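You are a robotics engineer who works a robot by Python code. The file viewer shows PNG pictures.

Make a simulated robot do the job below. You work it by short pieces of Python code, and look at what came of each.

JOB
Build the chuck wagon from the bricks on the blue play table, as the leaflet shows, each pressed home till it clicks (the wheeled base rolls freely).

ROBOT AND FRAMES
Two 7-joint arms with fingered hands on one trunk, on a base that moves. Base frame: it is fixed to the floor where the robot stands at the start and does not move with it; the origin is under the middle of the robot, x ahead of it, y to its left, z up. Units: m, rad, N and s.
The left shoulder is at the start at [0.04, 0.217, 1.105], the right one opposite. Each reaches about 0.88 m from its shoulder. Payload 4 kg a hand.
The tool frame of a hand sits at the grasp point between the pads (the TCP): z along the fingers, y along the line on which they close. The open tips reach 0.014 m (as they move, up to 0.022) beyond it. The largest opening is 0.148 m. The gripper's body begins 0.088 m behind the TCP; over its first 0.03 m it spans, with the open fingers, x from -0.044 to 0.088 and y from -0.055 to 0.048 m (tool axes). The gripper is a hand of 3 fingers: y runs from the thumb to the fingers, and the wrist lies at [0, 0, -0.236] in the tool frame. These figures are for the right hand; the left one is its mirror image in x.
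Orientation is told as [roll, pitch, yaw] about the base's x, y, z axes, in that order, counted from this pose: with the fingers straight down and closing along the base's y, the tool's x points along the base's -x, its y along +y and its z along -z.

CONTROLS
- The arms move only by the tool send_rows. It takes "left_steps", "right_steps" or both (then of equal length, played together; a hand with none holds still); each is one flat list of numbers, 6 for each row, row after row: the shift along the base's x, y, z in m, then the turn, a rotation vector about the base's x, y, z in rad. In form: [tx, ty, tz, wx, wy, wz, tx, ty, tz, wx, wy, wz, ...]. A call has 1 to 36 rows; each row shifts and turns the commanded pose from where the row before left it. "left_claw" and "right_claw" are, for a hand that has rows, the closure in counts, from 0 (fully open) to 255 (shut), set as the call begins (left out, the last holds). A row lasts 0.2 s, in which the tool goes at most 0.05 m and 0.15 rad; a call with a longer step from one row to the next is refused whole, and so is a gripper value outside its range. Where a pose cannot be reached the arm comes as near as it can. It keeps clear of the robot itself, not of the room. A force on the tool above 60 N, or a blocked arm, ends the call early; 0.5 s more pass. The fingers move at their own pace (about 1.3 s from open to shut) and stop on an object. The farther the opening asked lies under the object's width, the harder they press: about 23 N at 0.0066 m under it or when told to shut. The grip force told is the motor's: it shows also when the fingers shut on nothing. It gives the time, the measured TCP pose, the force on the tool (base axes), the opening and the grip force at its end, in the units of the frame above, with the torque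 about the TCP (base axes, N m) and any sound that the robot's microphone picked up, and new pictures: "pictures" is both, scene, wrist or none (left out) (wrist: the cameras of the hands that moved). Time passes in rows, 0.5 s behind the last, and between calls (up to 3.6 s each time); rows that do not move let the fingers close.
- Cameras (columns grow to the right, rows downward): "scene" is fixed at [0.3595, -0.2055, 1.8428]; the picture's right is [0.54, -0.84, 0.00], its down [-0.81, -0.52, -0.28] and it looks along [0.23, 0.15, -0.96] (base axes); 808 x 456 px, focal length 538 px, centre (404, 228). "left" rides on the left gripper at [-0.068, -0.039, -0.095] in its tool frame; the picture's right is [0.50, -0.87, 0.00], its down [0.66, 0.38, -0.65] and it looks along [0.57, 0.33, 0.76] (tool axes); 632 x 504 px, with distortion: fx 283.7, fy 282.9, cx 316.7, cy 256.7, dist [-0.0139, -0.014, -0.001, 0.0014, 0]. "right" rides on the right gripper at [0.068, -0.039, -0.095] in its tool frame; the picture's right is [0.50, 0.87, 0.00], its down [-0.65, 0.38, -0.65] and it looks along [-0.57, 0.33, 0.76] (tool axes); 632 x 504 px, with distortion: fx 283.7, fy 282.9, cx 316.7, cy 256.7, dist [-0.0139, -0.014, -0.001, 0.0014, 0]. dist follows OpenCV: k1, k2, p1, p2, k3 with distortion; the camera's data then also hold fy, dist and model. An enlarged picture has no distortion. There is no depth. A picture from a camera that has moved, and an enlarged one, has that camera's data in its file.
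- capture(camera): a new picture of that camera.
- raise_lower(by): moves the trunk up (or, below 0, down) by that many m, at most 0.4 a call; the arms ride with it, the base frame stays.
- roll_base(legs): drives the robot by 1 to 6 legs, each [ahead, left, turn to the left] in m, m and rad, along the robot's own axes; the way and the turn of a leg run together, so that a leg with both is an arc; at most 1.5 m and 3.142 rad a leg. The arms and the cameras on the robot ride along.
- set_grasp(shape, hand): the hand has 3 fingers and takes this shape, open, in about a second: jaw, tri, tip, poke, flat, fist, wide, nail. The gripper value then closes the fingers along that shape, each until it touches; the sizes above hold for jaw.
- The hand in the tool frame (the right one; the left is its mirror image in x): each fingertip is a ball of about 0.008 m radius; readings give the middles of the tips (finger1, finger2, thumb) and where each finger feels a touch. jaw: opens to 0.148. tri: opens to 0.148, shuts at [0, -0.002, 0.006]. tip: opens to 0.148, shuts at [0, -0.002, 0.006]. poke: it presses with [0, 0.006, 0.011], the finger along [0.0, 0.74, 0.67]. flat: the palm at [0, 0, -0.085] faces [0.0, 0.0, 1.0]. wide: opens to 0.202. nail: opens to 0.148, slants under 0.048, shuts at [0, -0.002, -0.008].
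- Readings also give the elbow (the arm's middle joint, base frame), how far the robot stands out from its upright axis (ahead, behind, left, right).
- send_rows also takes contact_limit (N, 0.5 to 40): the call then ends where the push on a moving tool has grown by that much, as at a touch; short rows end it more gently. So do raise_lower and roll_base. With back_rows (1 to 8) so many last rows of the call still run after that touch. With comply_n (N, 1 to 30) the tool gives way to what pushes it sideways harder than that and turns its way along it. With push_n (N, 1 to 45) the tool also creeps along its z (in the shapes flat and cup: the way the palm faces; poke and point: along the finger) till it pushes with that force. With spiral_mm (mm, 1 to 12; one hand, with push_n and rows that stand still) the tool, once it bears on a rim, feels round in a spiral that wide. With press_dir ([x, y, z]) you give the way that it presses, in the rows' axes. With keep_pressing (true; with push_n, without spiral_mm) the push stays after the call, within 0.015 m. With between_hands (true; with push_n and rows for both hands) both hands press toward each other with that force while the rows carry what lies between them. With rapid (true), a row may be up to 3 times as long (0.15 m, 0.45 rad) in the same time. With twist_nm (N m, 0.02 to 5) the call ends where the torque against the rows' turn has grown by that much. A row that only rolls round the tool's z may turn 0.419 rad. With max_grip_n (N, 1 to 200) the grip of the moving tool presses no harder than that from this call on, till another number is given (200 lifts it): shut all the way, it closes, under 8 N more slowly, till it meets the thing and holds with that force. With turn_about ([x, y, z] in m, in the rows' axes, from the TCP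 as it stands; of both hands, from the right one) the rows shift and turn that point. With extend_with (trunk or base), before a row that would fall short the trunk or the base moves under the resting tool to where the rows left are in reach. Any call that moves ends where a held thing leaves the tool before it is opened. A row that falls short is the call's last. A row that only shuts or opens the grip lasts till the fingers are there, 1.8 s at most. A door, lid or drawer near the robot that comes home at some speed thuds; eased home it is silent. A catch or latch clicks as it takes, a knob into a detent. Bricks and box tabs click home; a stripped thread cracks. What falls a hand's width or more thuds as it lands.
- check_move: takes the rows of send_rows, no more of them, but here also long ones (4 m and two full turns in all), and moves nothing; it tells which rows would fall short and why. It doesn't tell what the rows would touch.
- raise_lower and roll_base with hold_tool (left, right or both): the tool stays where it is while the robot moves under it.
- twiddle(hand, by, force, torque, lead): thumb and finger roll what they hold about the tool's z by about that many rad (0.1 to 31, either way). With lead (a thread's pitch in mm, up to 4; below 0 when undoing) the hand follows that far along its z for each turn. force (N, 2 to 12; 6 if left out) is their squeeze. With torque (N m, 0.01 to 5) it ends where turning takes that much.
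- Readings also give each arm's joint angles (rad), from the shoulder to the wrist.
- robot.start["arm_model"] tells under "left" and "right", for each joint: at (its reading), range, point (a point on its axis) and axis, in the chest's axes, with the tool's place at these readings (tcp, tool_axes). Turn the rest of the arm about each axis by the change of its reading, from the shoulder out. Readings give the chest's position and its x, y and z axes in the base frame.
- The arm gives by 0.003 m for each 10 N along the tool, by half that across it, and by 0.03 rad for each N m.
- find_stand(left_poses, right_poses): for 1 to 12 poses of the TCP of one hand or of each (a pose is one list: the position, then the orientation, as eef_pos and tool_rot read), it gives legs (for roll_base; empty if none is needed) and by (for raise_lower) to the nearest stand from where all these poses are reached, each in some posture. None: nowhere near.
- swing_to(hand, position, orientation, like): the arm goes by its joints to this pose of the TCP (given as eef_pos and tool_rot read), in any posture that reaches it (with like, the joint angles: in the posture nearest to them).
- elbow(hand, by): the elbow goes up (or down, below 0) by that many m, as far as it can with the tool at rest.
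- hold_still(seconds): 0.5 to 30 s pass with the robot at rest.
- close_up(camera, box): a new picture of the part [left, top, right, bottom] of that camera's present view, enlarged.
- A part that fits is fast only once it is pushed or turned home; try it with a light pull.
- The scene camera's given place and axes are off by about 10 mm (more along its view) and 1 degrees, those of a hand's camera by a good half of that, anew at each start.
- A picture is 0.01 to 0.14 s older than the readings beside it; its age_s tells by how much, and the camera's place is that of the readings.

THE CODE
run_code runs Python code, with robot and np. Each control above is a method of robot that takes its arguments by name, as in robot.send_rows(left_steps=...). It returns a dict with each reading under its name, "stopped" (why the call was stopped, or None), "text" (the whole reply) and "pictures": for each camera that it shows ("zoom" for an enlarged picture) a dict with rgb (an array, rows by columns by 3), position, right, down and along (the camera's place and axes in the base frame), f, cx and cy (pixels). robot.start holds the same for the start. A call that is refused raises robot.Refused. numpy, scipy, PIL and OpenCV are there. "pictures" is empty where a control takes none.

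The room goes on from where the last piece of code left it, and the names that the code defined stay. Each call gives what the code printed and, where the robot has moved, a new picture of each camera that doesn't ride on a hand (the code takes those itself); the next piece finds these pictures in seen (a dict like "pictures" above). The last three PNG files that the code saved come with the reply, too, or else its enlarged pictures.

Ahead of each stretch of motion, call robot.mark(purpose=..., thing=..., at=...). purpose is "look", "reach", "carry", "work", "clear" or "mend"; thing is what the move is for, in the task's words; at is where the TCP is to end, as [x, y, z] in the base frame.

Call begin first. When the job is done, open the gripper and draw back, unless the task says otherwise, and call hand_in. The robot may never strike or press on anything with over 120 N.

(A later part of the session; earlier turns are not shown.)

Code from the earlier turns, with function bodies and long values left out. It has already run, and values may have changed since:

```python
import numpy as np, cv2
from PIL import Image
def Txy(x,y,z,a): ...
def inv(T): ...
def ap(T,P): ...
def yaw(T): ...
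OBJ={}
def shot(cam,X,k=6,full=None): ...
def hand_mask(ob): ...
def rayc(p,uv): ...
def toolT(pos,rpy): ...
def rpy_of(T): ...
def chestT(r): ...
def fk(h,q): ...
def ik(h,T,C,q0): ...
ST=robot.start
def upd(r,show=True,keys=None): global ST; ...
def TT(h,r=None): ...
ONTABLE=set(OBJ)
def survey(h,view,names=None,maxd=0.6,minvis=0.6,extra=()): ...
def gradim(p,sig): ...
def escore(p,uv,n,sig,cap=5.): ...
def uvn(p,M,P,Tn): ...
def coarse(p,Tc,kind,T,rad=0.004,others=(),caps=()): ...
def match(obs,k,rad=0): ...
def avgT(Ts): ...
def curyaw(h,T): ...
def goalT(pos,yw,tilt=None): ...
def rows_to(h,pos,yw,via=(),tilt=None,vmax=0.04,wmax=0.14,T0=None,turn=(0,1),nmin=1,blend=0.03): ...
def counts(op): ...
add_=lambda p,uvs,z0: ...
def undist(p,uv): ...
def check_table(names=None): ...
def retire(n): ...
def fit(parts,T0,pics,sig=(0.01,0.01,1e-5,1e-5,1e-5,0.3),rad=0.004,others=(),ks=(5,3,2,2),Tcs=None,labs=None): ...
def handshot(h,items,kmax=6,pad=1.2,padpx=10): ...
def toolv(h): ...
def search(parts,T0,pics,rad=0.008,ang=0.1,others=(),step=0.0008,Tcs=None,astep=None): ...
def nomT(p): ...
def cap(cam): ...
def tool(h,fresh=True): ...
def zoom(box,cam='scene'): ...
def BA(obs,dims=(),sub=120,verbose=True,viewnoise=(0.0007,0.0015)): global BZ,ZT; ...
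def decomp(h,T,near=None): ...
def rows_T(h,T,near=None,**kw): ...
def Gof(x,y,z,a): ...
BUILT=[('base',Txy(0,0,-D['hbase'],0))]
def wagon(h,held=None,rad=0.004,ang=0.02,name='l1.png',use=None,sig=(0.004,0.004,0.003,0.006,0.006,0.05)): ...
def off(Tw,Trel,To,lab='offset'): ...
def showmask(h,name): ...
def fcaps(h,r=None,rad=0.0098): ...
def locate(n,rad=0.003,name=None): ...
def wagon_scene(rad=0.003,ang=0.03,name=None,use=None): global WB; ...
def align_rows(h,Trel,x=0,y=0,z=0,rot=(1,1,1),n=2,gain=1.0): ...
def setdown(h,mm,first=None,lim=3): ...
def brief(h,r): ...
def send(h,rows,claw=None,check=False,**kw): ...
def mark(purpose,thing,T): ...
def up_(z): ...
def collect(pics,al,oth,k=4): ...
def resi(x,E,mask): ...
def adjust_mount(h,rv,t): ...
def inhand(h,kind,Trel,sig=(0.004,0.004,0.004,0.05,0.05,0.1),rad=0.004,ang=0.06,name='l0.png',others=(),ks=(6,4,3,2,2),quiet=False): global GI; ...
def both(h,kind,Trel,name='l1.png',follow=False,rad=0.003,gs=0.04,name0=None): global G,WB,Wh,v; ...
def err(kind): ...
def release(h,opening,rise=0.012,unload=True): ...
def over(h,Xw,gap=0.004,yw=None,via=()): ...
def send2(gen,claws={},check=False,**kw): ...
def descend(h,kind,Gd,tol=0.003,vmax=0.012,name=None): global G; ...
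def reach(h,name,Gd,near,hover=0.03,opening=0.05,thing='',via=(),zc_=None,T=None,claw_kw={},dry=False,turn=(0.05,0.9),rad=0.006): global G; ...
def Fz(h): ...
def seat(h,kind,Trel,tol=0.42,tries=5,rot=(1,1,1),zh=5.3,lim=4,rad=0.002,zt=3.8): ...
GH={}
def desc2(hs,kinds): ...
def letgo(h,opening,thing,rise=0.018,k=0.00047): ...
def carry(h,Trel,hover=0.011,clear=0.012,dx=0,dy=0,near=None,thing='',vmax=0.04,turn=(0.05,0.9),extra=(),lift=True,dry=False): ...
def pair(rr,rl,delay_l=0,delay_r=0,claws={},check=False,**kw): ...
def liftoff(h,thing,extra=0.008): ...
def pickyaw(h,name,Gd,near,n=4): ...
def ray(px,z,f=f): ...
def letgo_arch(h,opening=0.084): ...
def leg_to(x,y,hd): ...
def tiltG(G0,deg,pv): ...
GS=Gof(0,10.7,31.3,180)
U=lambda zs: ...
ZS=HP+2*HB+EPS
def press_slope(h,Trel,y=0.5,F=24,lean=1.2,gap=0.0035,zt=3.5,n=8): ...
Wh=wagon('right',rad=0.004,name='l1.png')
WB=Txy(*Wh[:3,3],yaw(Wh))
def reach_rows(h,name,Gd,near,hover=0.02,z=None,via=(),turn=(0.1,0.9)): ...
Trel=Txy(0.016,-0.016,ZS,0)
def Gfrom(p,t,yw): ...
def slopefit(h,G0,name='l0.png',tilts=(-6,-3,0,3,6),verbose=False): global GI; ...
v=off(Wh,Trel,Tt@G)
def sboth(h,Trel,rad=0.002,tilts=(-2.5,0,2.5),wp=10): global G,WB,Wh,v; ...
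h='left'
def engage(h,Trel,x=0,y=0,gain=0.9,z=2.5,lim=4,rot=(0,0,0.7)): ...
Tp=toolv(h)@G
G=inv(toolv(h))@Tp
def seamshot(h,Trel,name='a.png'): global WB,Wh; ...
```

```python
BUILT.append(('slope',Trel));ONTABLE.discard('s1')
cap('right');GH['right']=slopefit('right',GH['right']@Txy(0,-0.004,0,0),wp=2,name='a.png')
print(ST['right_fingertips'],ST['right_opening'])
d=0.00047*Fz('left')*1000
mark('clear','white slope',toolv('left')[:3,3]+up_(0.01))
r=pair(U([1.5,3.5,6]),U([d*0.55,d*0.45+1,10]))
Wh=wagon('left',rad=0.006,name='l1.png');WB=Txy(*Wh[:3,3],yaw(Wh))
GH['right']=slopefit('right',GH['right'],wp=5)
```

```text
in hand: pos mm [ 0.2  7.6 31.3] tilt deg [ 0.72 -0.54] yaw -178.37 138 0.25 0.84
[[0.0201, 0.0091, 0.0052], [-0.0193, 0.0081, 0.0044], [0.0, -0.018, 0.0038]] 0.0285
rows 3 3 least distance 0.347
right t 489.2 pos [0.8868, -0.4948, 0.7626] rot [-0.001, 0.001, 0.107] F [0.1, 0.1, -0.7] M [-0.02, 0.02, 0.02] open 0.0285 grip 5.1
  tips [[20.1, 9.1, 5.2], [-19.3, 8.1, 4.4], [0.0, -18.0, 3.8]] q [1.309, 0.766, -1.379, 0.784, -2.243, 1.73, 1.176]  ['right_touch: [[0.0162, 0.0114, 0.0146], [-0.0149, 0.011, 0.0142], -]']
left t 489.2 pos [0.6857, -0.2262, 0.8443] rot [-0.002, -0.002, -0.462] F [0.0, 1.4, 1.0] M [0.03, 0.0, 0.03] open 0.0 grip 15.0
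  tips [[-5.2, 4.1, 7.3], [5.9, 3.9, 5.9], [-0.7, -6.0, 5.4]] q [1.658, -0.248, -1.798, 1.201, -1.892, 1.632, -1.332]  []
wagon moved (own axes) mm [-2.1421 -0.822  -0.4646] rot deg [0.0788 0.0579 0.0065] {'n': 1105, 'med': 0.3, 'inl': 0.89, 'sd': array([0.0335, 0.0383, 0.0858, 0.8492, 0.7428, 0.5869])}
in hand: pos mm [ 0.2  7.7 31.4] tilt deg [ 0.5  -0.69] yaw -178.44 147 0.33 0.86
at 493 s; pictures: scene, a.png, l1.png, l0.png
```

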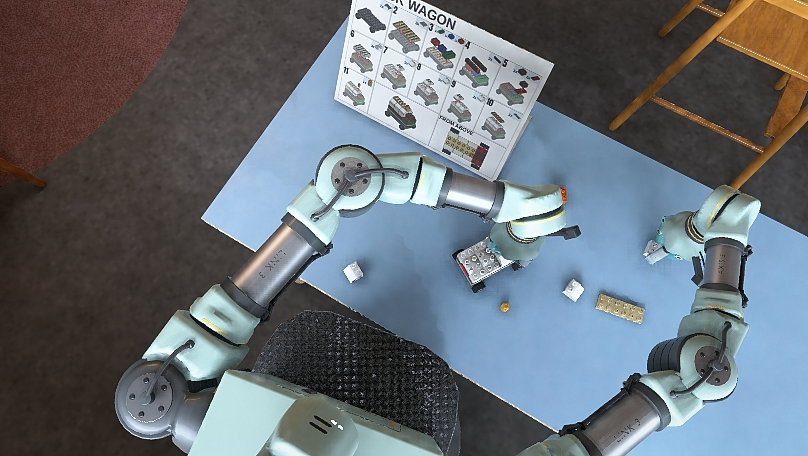

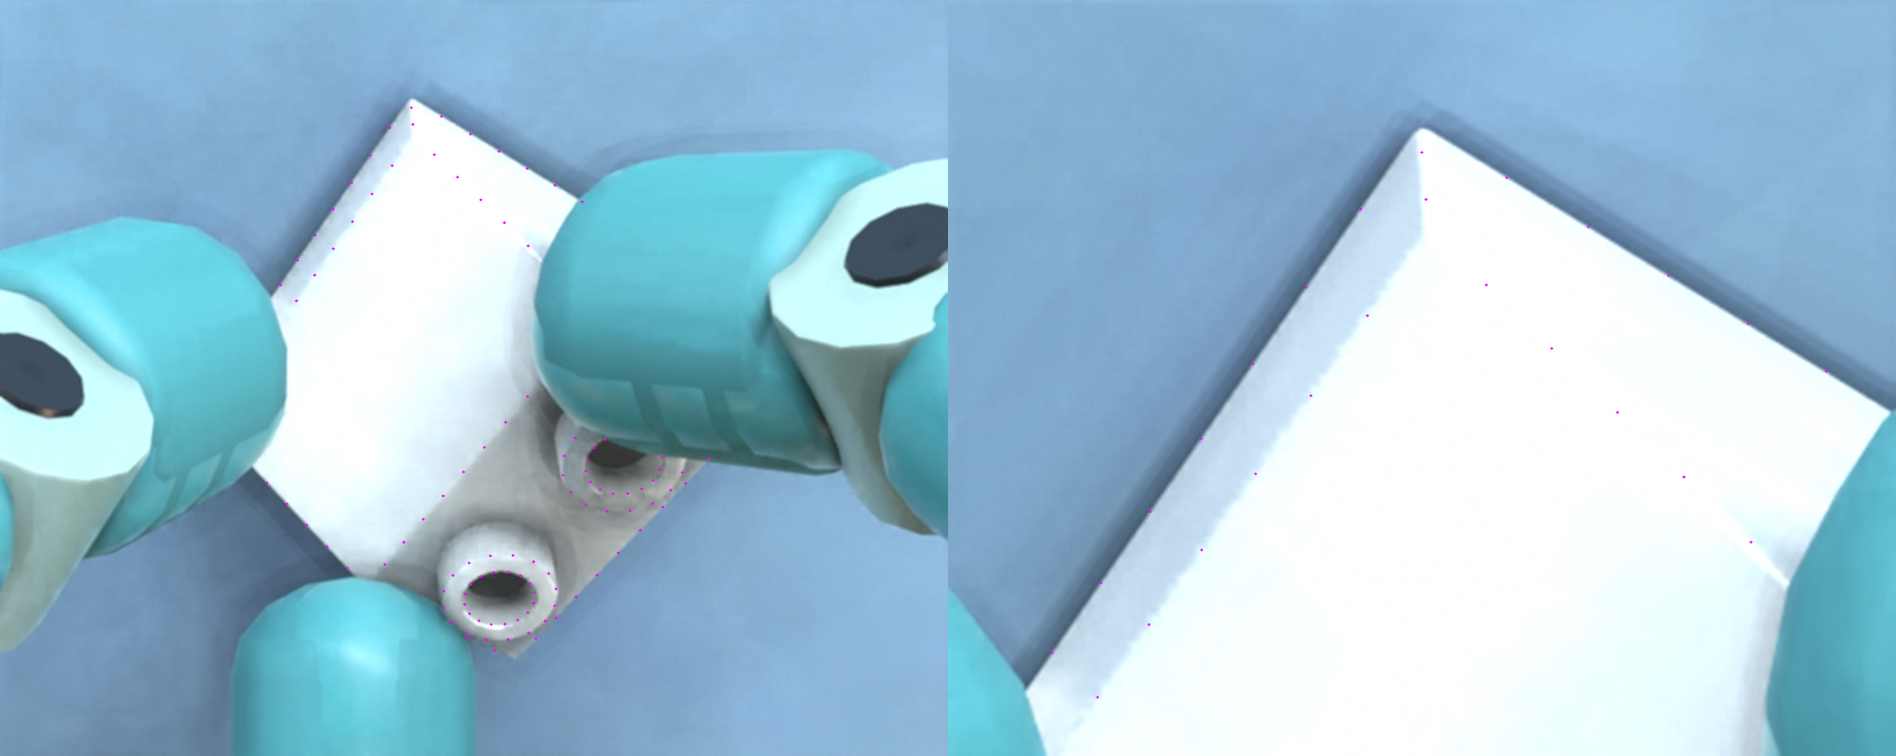

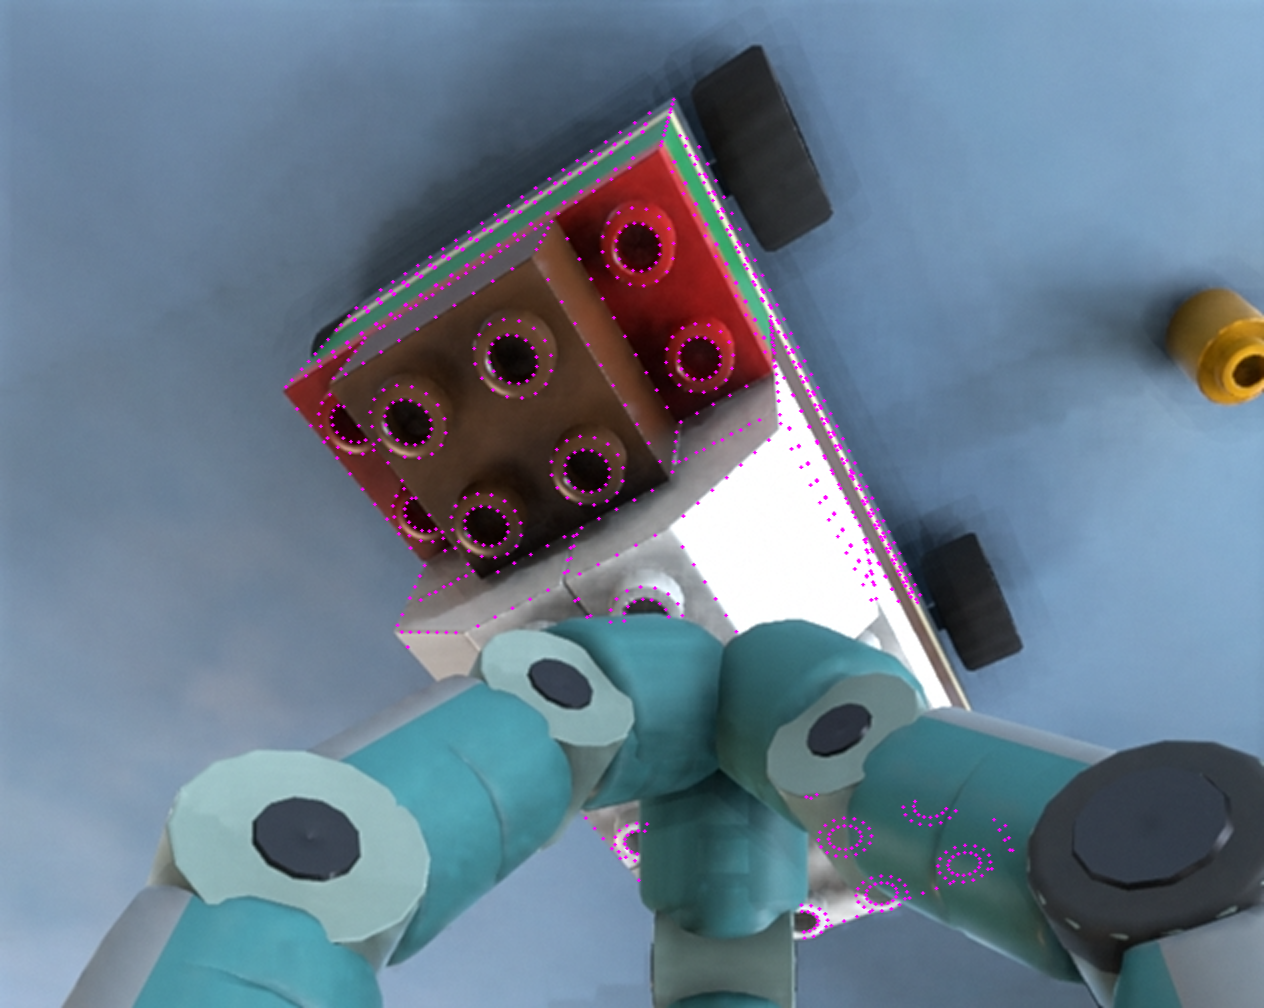

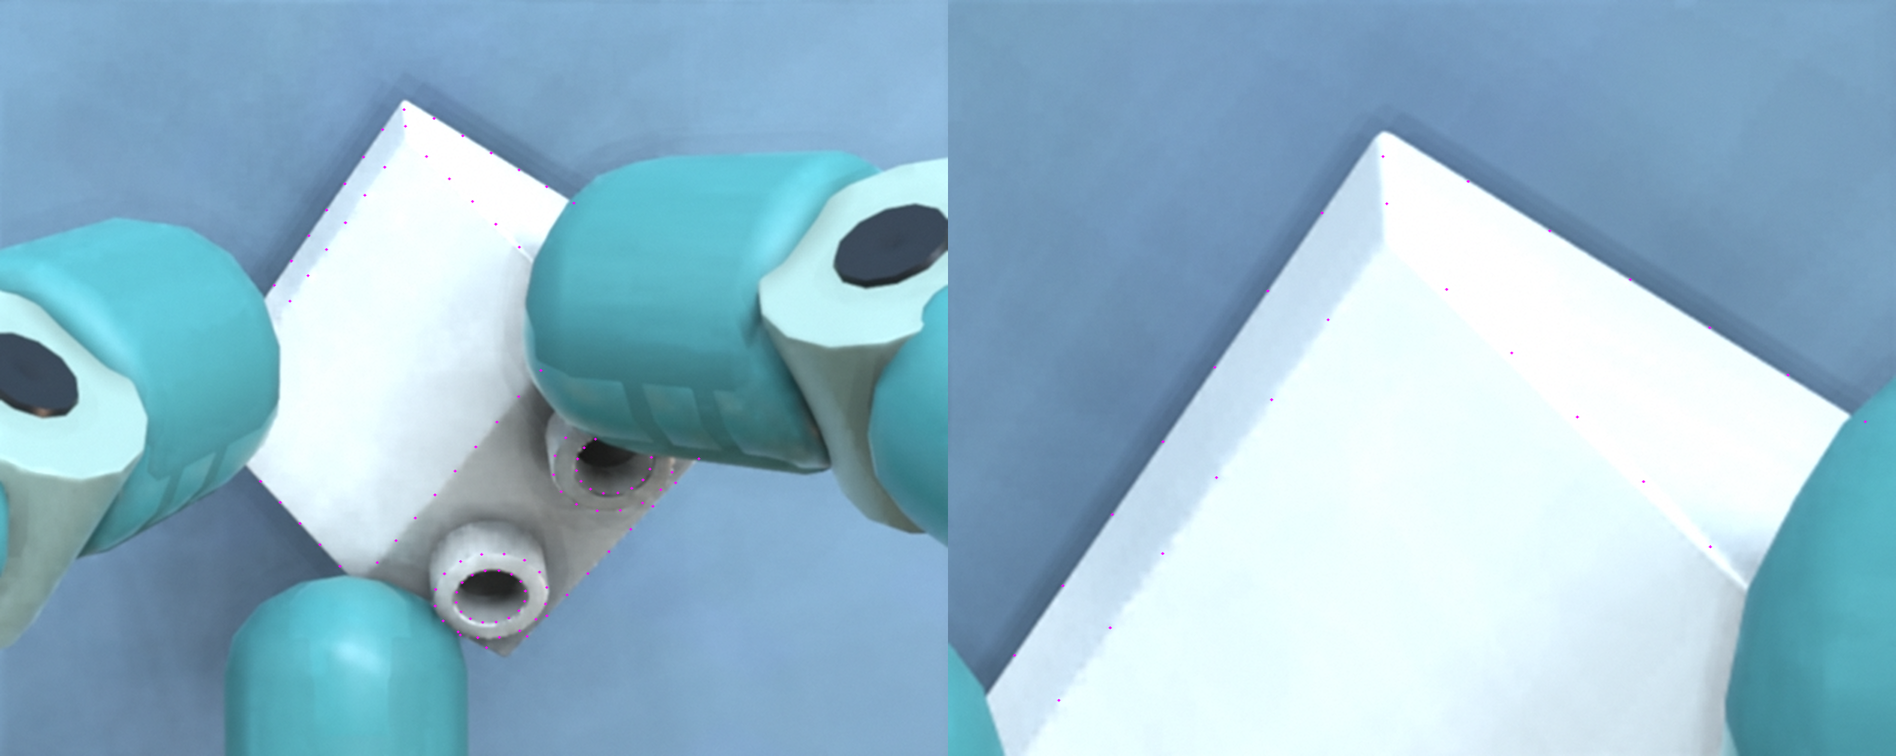

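```python
rl,Tgl=reach_rows('left','s2',GS,99)
h='right';G=GH[h];Trel=Txy(-0.016,-0.016,ZS,0)
rr=carry(h,Trel,hover=0.013,dx=-0.004,near=np.radians(-28),dry=True)
dr=max(0,len(rl)-len(rr))
pair(rr,rl,delay_r=dr,check=True)
mark('carry','white slope',WB@Trel@inv(G))
r=pair(rr,rl,delay_r=dr,claws={'left':counts(0.040)})
sboth(h,Trel,rad=0.005,tilts=(-3,0,3,6))
GH['left']=inhand('left','slope',inv(toolv('left'))@OBJ['s2']['T'],rad=0.006,ang=0.08,name='a.png')
```

```text
left goal [0.5124 0.1596 0.7701] 98.78990017426585 24
goal (array([ 0.6499, -0.2168,  0.8406]), np.float64(-0.4616039763035552), array([-0.0069,  0.0131,  0.0001])) 15
rows 24 24 least distance 0.357
rows 24 24 least distance 0.357
right t 501.8 pos [0.6493, -0.2169, 0.8409] rot [-0.012, 0.006, -0.459] F [-0.6, 0.1, 0.0] M [0.01, 0.01, -0.01] open 0.0285 grip 5.1
  tips [[20.1, 9.1, 5.2], [-19.3, 8.1, 4.4], [0.0, -18.0, 3.8]] q [1.262, 0.641, -1.251, 2.047, -2.548, 2.267, 2.794]  ['right_touch: [[0.016, 0.0123, 0.014], [-0.0149, 0.0107, 0.0143], -]']
left t 501.8 pos [0.5137, 0.1594, 0.7699] rot [0.003, -0.005, 1.725] F [0.6, 0.1, -0.6] M [0.01, -0.04, 0.02] open 0.0408 grip 0.0
  tips [[-25.3, 14.0, 5.9], [24.4, 13.7, 5.9], [-0.3, -27.6, 5.9]] q [1.393, 0.944, -1.7, 2.194, -2.339, 1.7, 0.677]  []
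in hand: pos mm [ 0.1  9.2 31.6] tilt deg [ 0.98 -5.25] yaw -178.15 136 0.38 0.88
wagon moved (own axes) mm [ 1.6397 -0.5785  0.8737] rot deg [-0.0931  0.0308  0.0918] {'n': 913, 'med': 0.42, 'inl': 0.84, 'sd': array([0.0462, 0.0443, 0.0757, 1.0191, 0.8895, 0.6168])}
offset mm [-5.9   0.83 11.72] deg [ 4.67 -0.54 -0.24]
in hand: pos mm [-0.7 10.6 51.2] tilt deg [-0.27  0.12] yaw -179.91 145 0.25 0.9
at 507 s; pictures: scene, l0.png, l1.png, a.png
```

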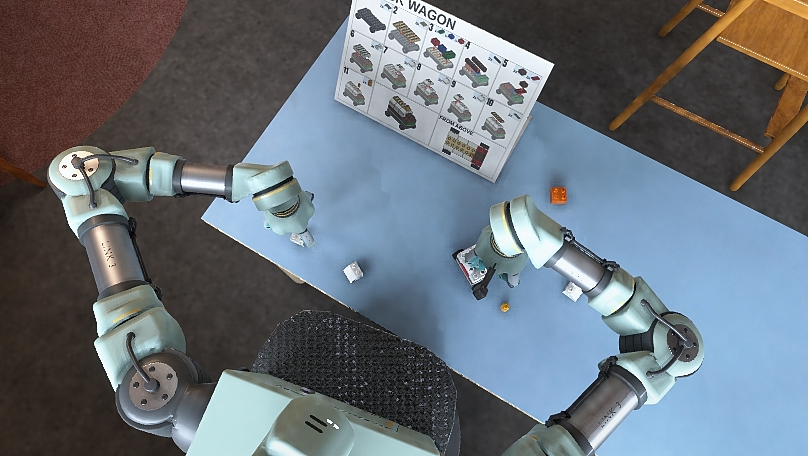

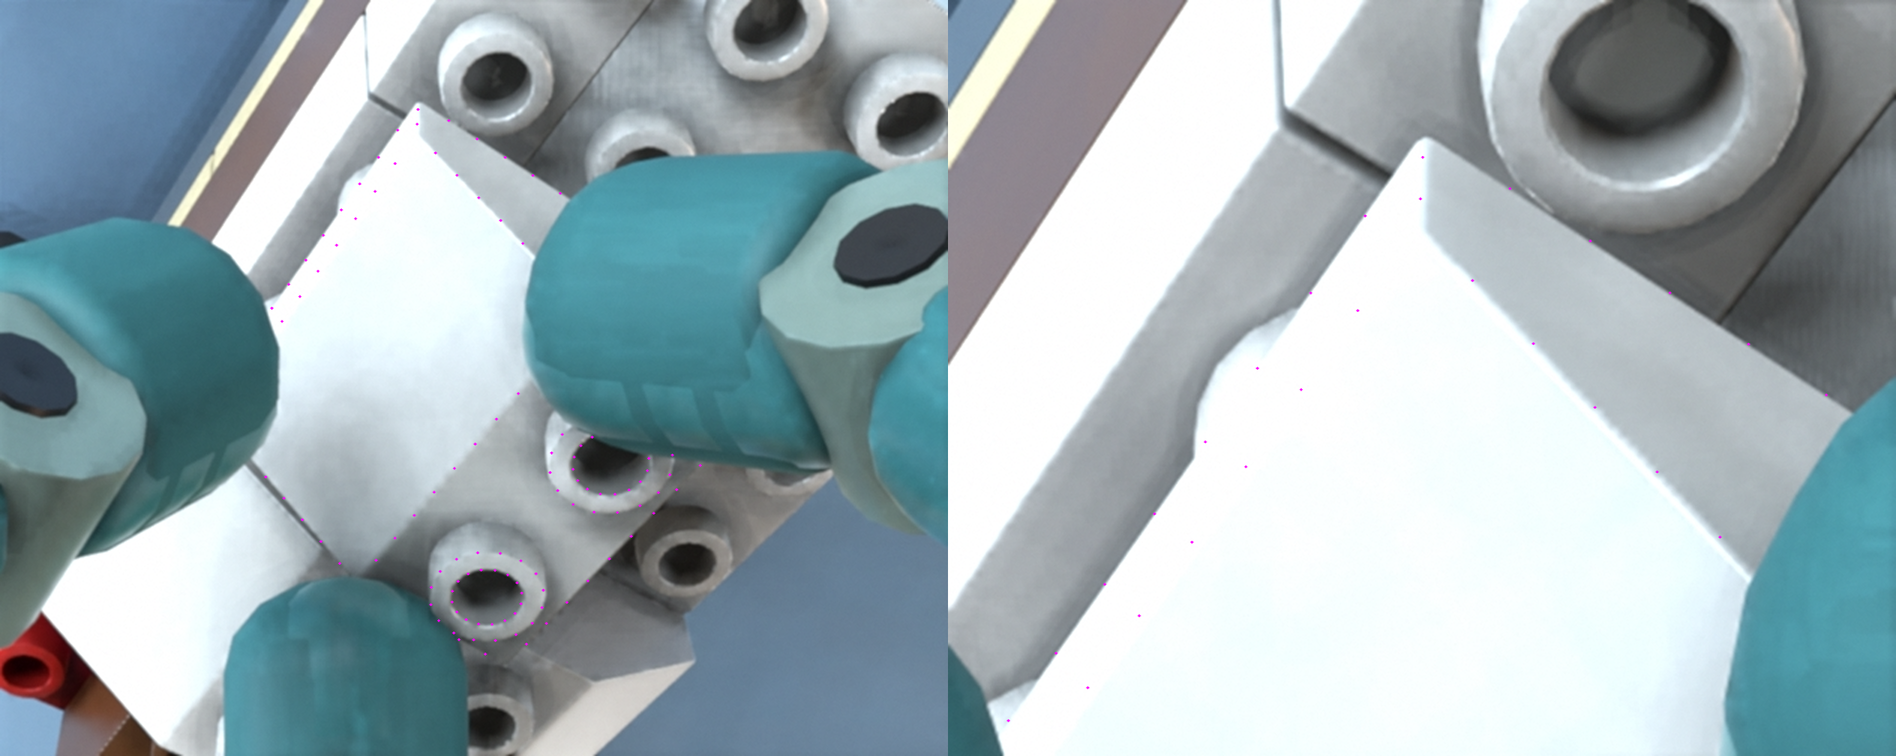

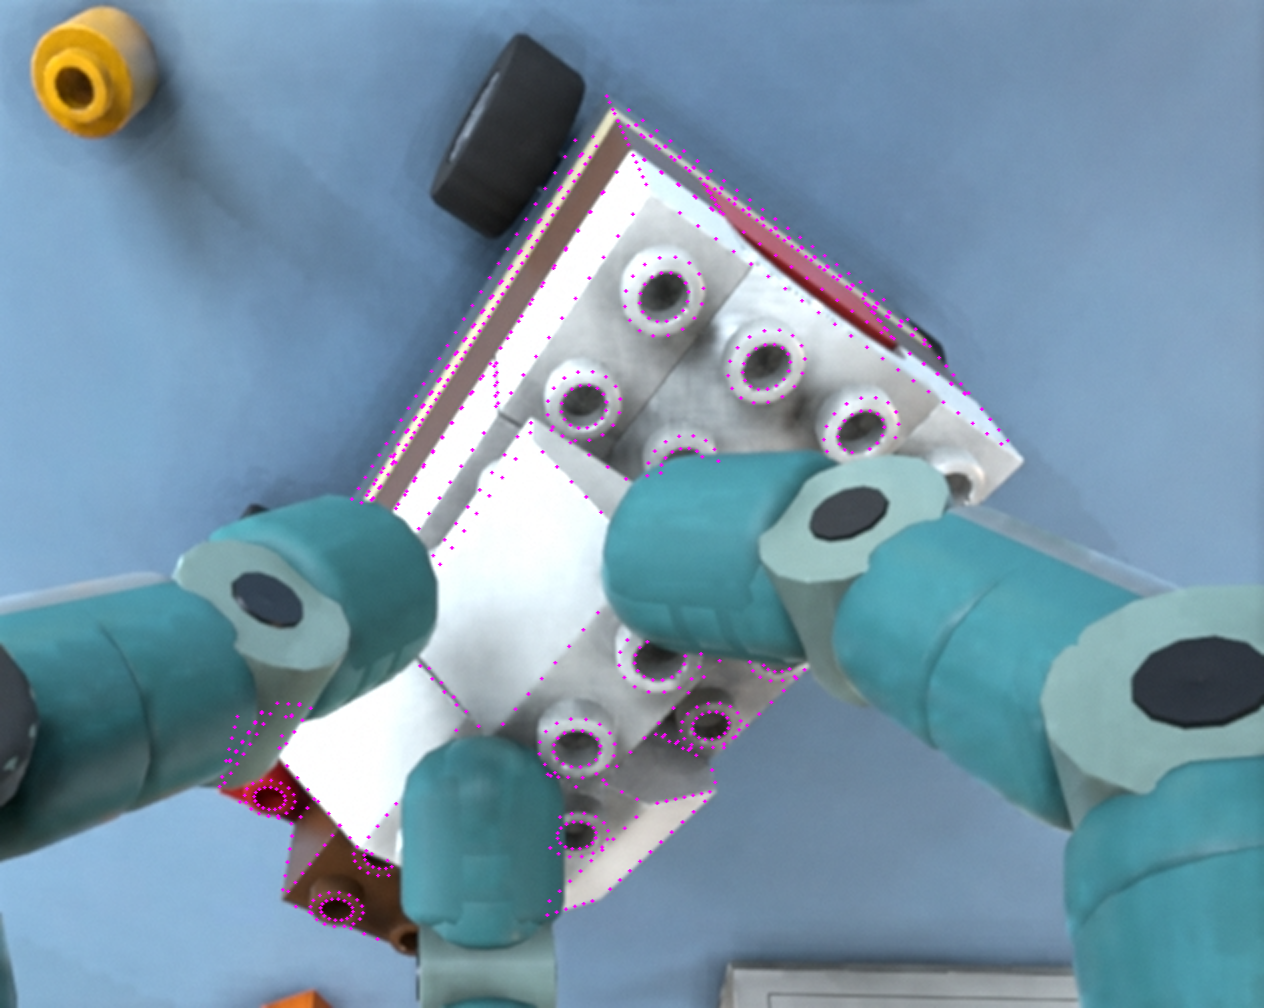

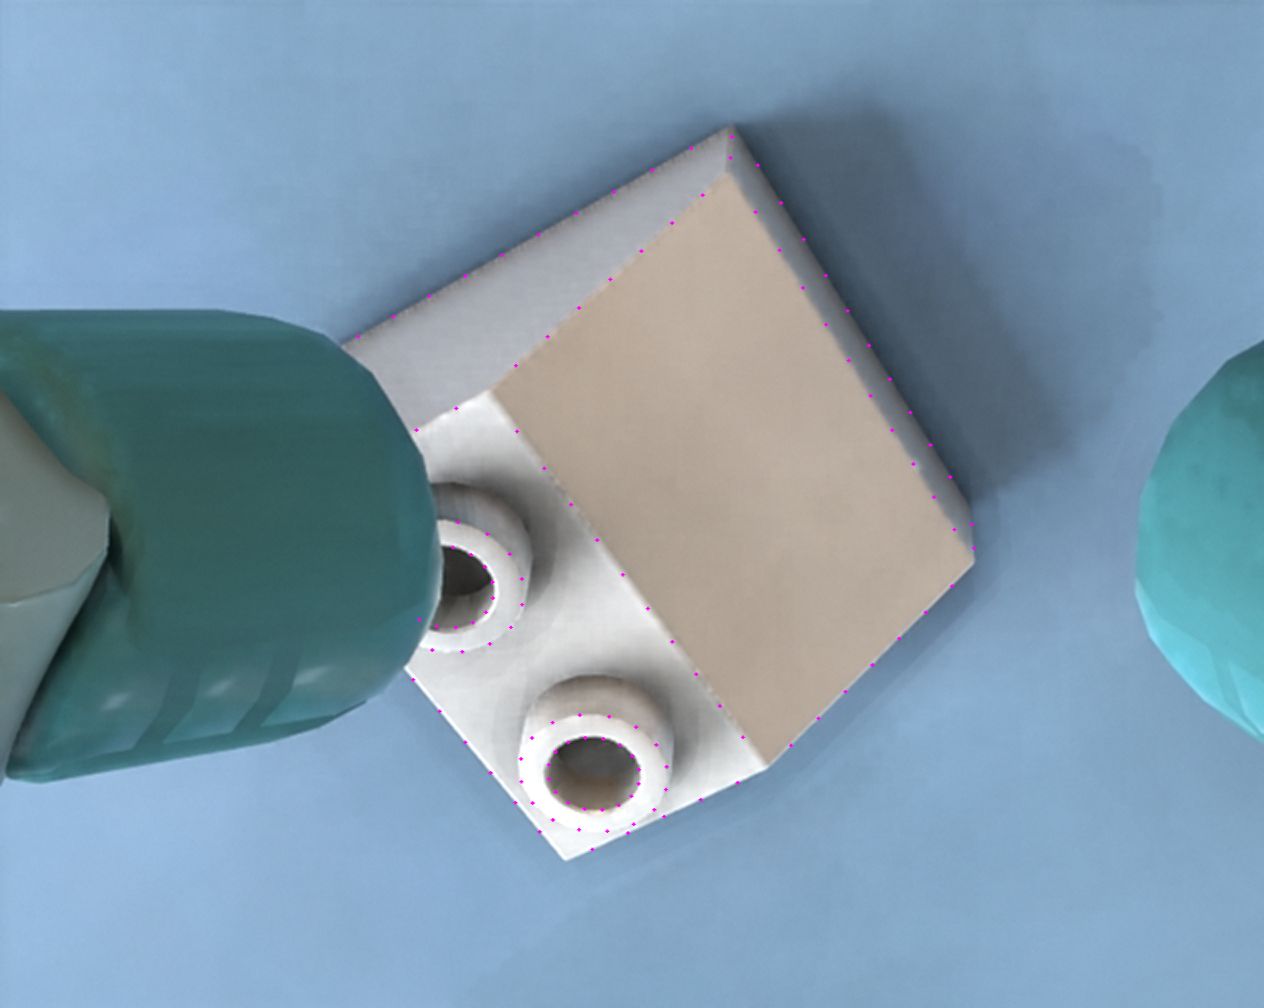

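```python
def align_and_descend(h,o,Trel,x,y,z=5.8,rot=(0.9,0.7,1)):
    Tp=toolv(o)@GH[o];Tp=Txy(*Tp[:3,3],yaw(Tp))
    ro=rows_T(o,Tp@inv(GS),vmax=0.008)
    rh=np.array(align_rows(h,Trel,x,y,z,rot=rot,n=max(3,len(ro))))
    mark('carry','white slope',Wh@Trel@inv(G))
    r=pair(rh,ro) if h=='right' else pair(ro,rh)
    GH[o]=inhand(o,'slope',inv(toolv(o))@Tp,name='a.png')
    sboth(h,Trel)
align_and_descend('right','left',Trel,-0.7,0)
```

```text
rows 3 3 least distance 0.409
right t 510.7 pos [0.6556, -0.2186, 0.8344] rot [-0.092, 0.017, -0.462] F [-0.4, 0.7, 0.1] M [0.03, 0.03, 0.0] open 0.0285 grip 5.0
  tips [[20.1, 9.1, 5.2], [-19.3, 8.1, 4.4], [0.0, -18.0, 3.8]] q [1.297, 0.604, -1.311, 1.96, -2.534, 2.302, 2.745]  ['right_touch: [[0.0153, 0.0119, 0.014], [-0.0149, 0.0118, 0.0145], -]']
left t 510.7 pos [0.5133, 0.1602, 0.7521] rot [0.001, 0.004, 1.725] F [-0.8, 0.1, 0.3] M [0.0, 0.02, 0.0] open 0.0408 grip 0.0
  tips [[-25.3, 14.0, 5.9], [24.4, 13.7, 5.9], [-0.3, -27.6, 5.9]] q [1.344, 0.946, -1.707, 2.171, -2.365, 1.655, 0.684]  []
in hand: pos mm [-0.  10.6 31.3] tilt deg [ 0.16 -0.02] yaw -179.98 160 0.21 0.89
in hand: pos mm [ 0.1  9.3 31.7] tilt deg [ 0.67 -5.33] yaw -178.36 140 0.43 0.81
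wagon moved (own axes) mm [-0.1475 -0.2308 -0.7338] rot deg [-0.1207  0.0282 -0.126 ] {'n': 986, 'med': 0.45, 'inl': 0.84, 'sd': array([0.0461, 0.0437, 0.077 , 0.9956, 0.9288, 0.6061])}
offset mm [-0.59  0.17  5.84] deg [0.14 0.25 0.01]
at 515 s; pictures: scene, a.png, l0.png, l1.png
```

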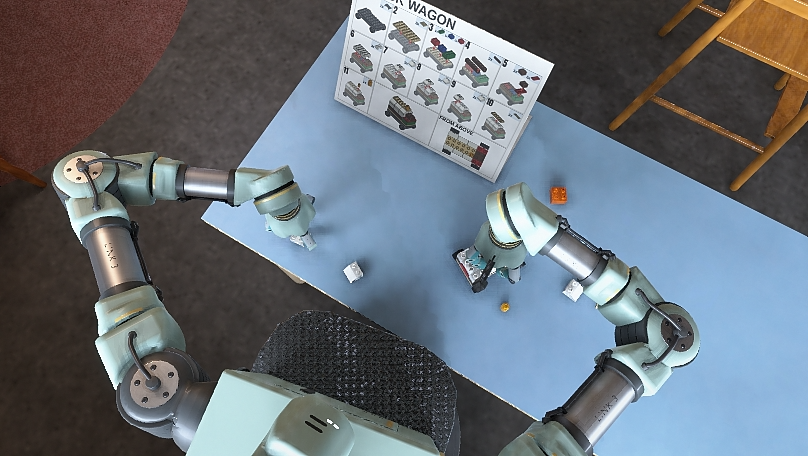

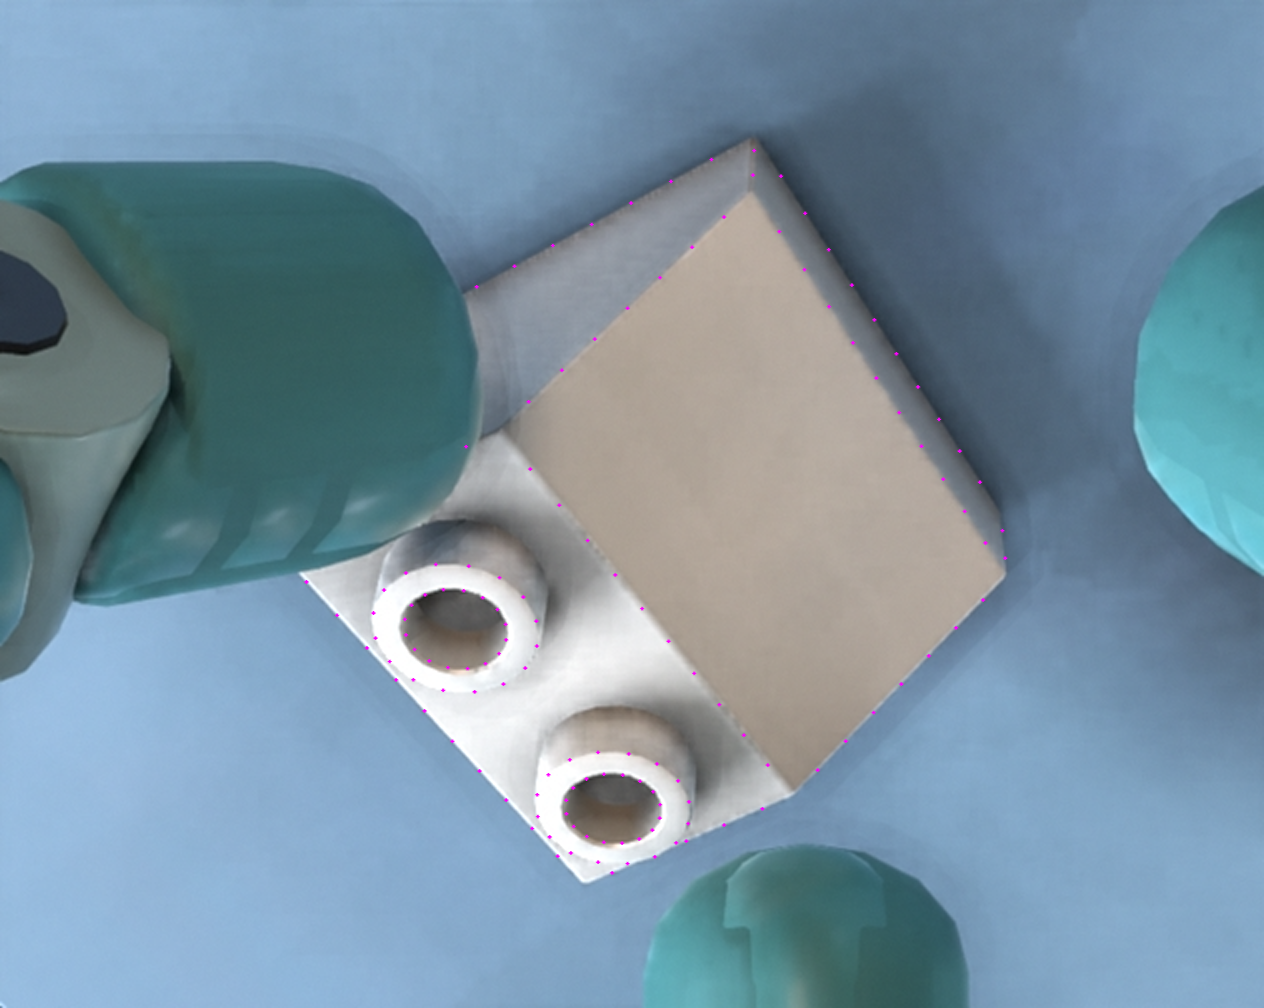

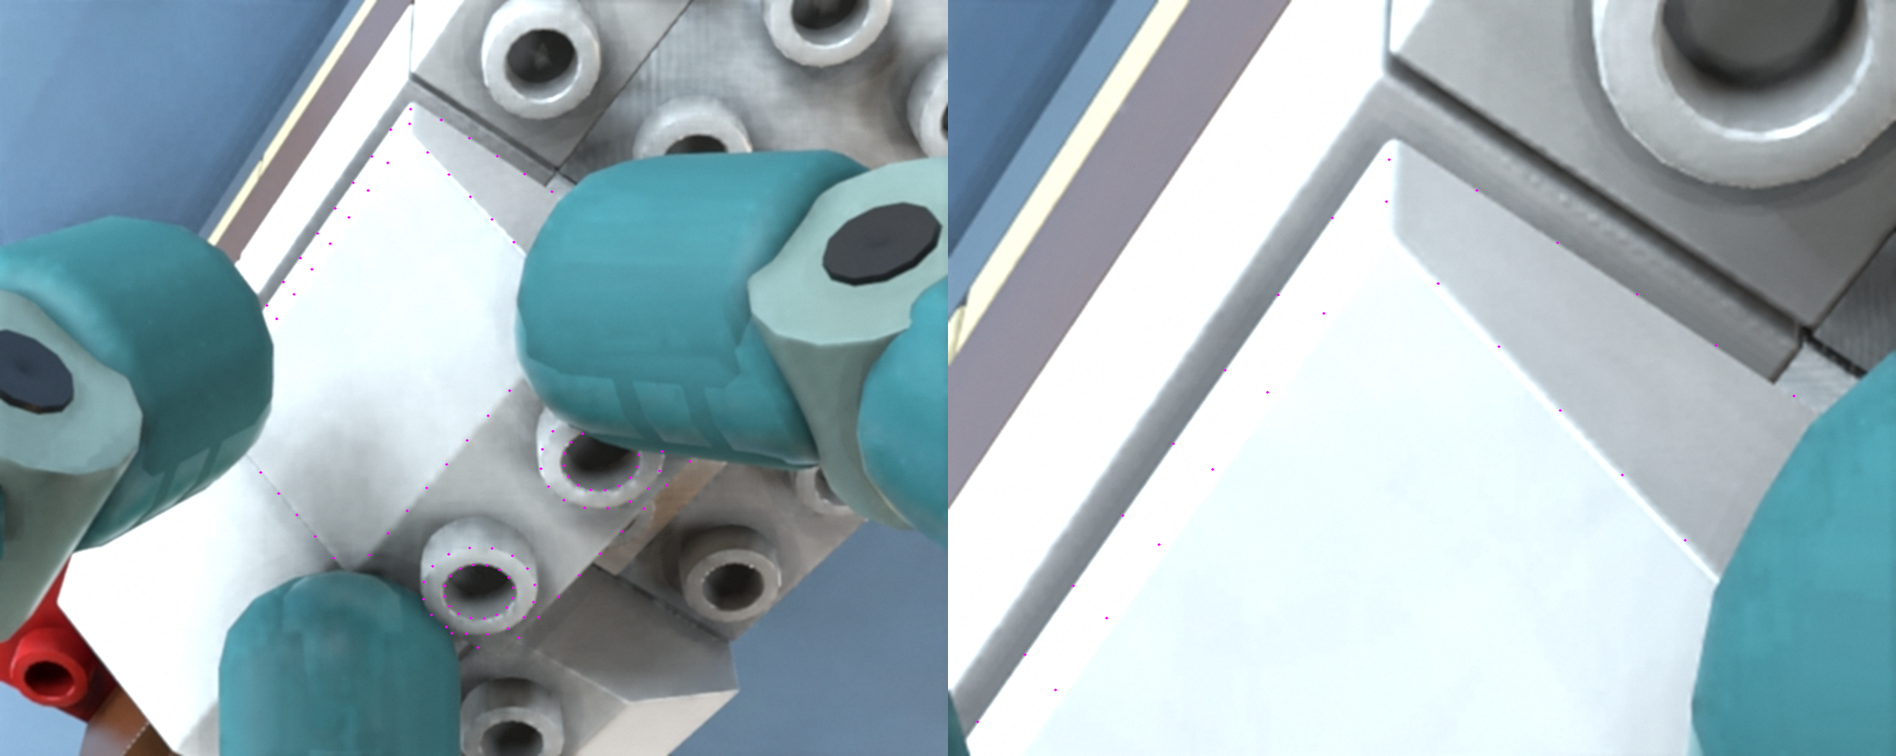

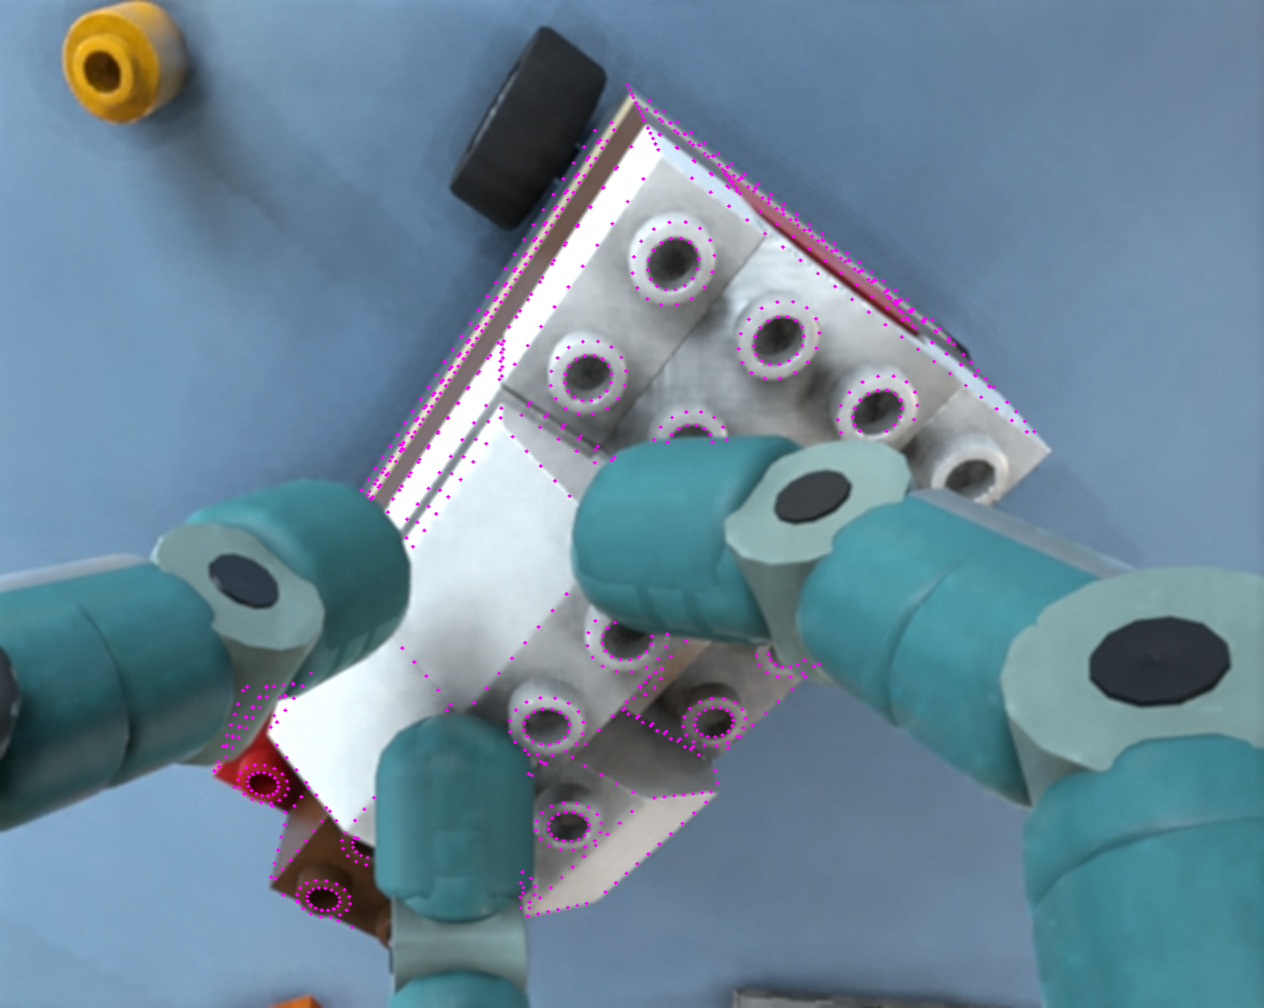

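```python
r=engage(h,Trel,-0.2,-0.1)
sboth(h,Trel)
```

```text
right t 518.5 pos [0.6557, -0.2182, 0.8321] rot [-0.09, 0.015, -0.462] F [0.1, 0.2, 3.1] M [0.06, -0.04, 0.0] open 0.0288 grip 4.5
  tips [[20.4, 8.3, 4.9], [-19.3, 8.1, 4.4], [0.0, -18.0, 3.8]] q [1.292, 0.604, -1.311, 1.958, -2.538, 2.297, 2.747]  ['right_touch: [[0.0156, 0.0105, 0.0137], [-0.016, 0.0106, 0.0132], -]']
in hand: pos mm [ 0.2  8.6 31.4] tilt deg [ 1.08 -4.98] yaw -177.54 149 0.4 0.89
wagon moved (own axes) mm [ 1.6037  0.3143 -0.5897] rot deg [-0.1395 -0.0361  0.0797] {'n': 970, 'med': 0.47, 'inl': 0.83, 'sd': array([0.0491, 0.0465, 0.0791, 1.056 , 0.9893, 0.6459])}
offset mm [-1.36  0.18  4.09] deg [-0.06 -0.2  -0.8 ]
at 522 s; pictures: scene, l0.png, l1.png
```

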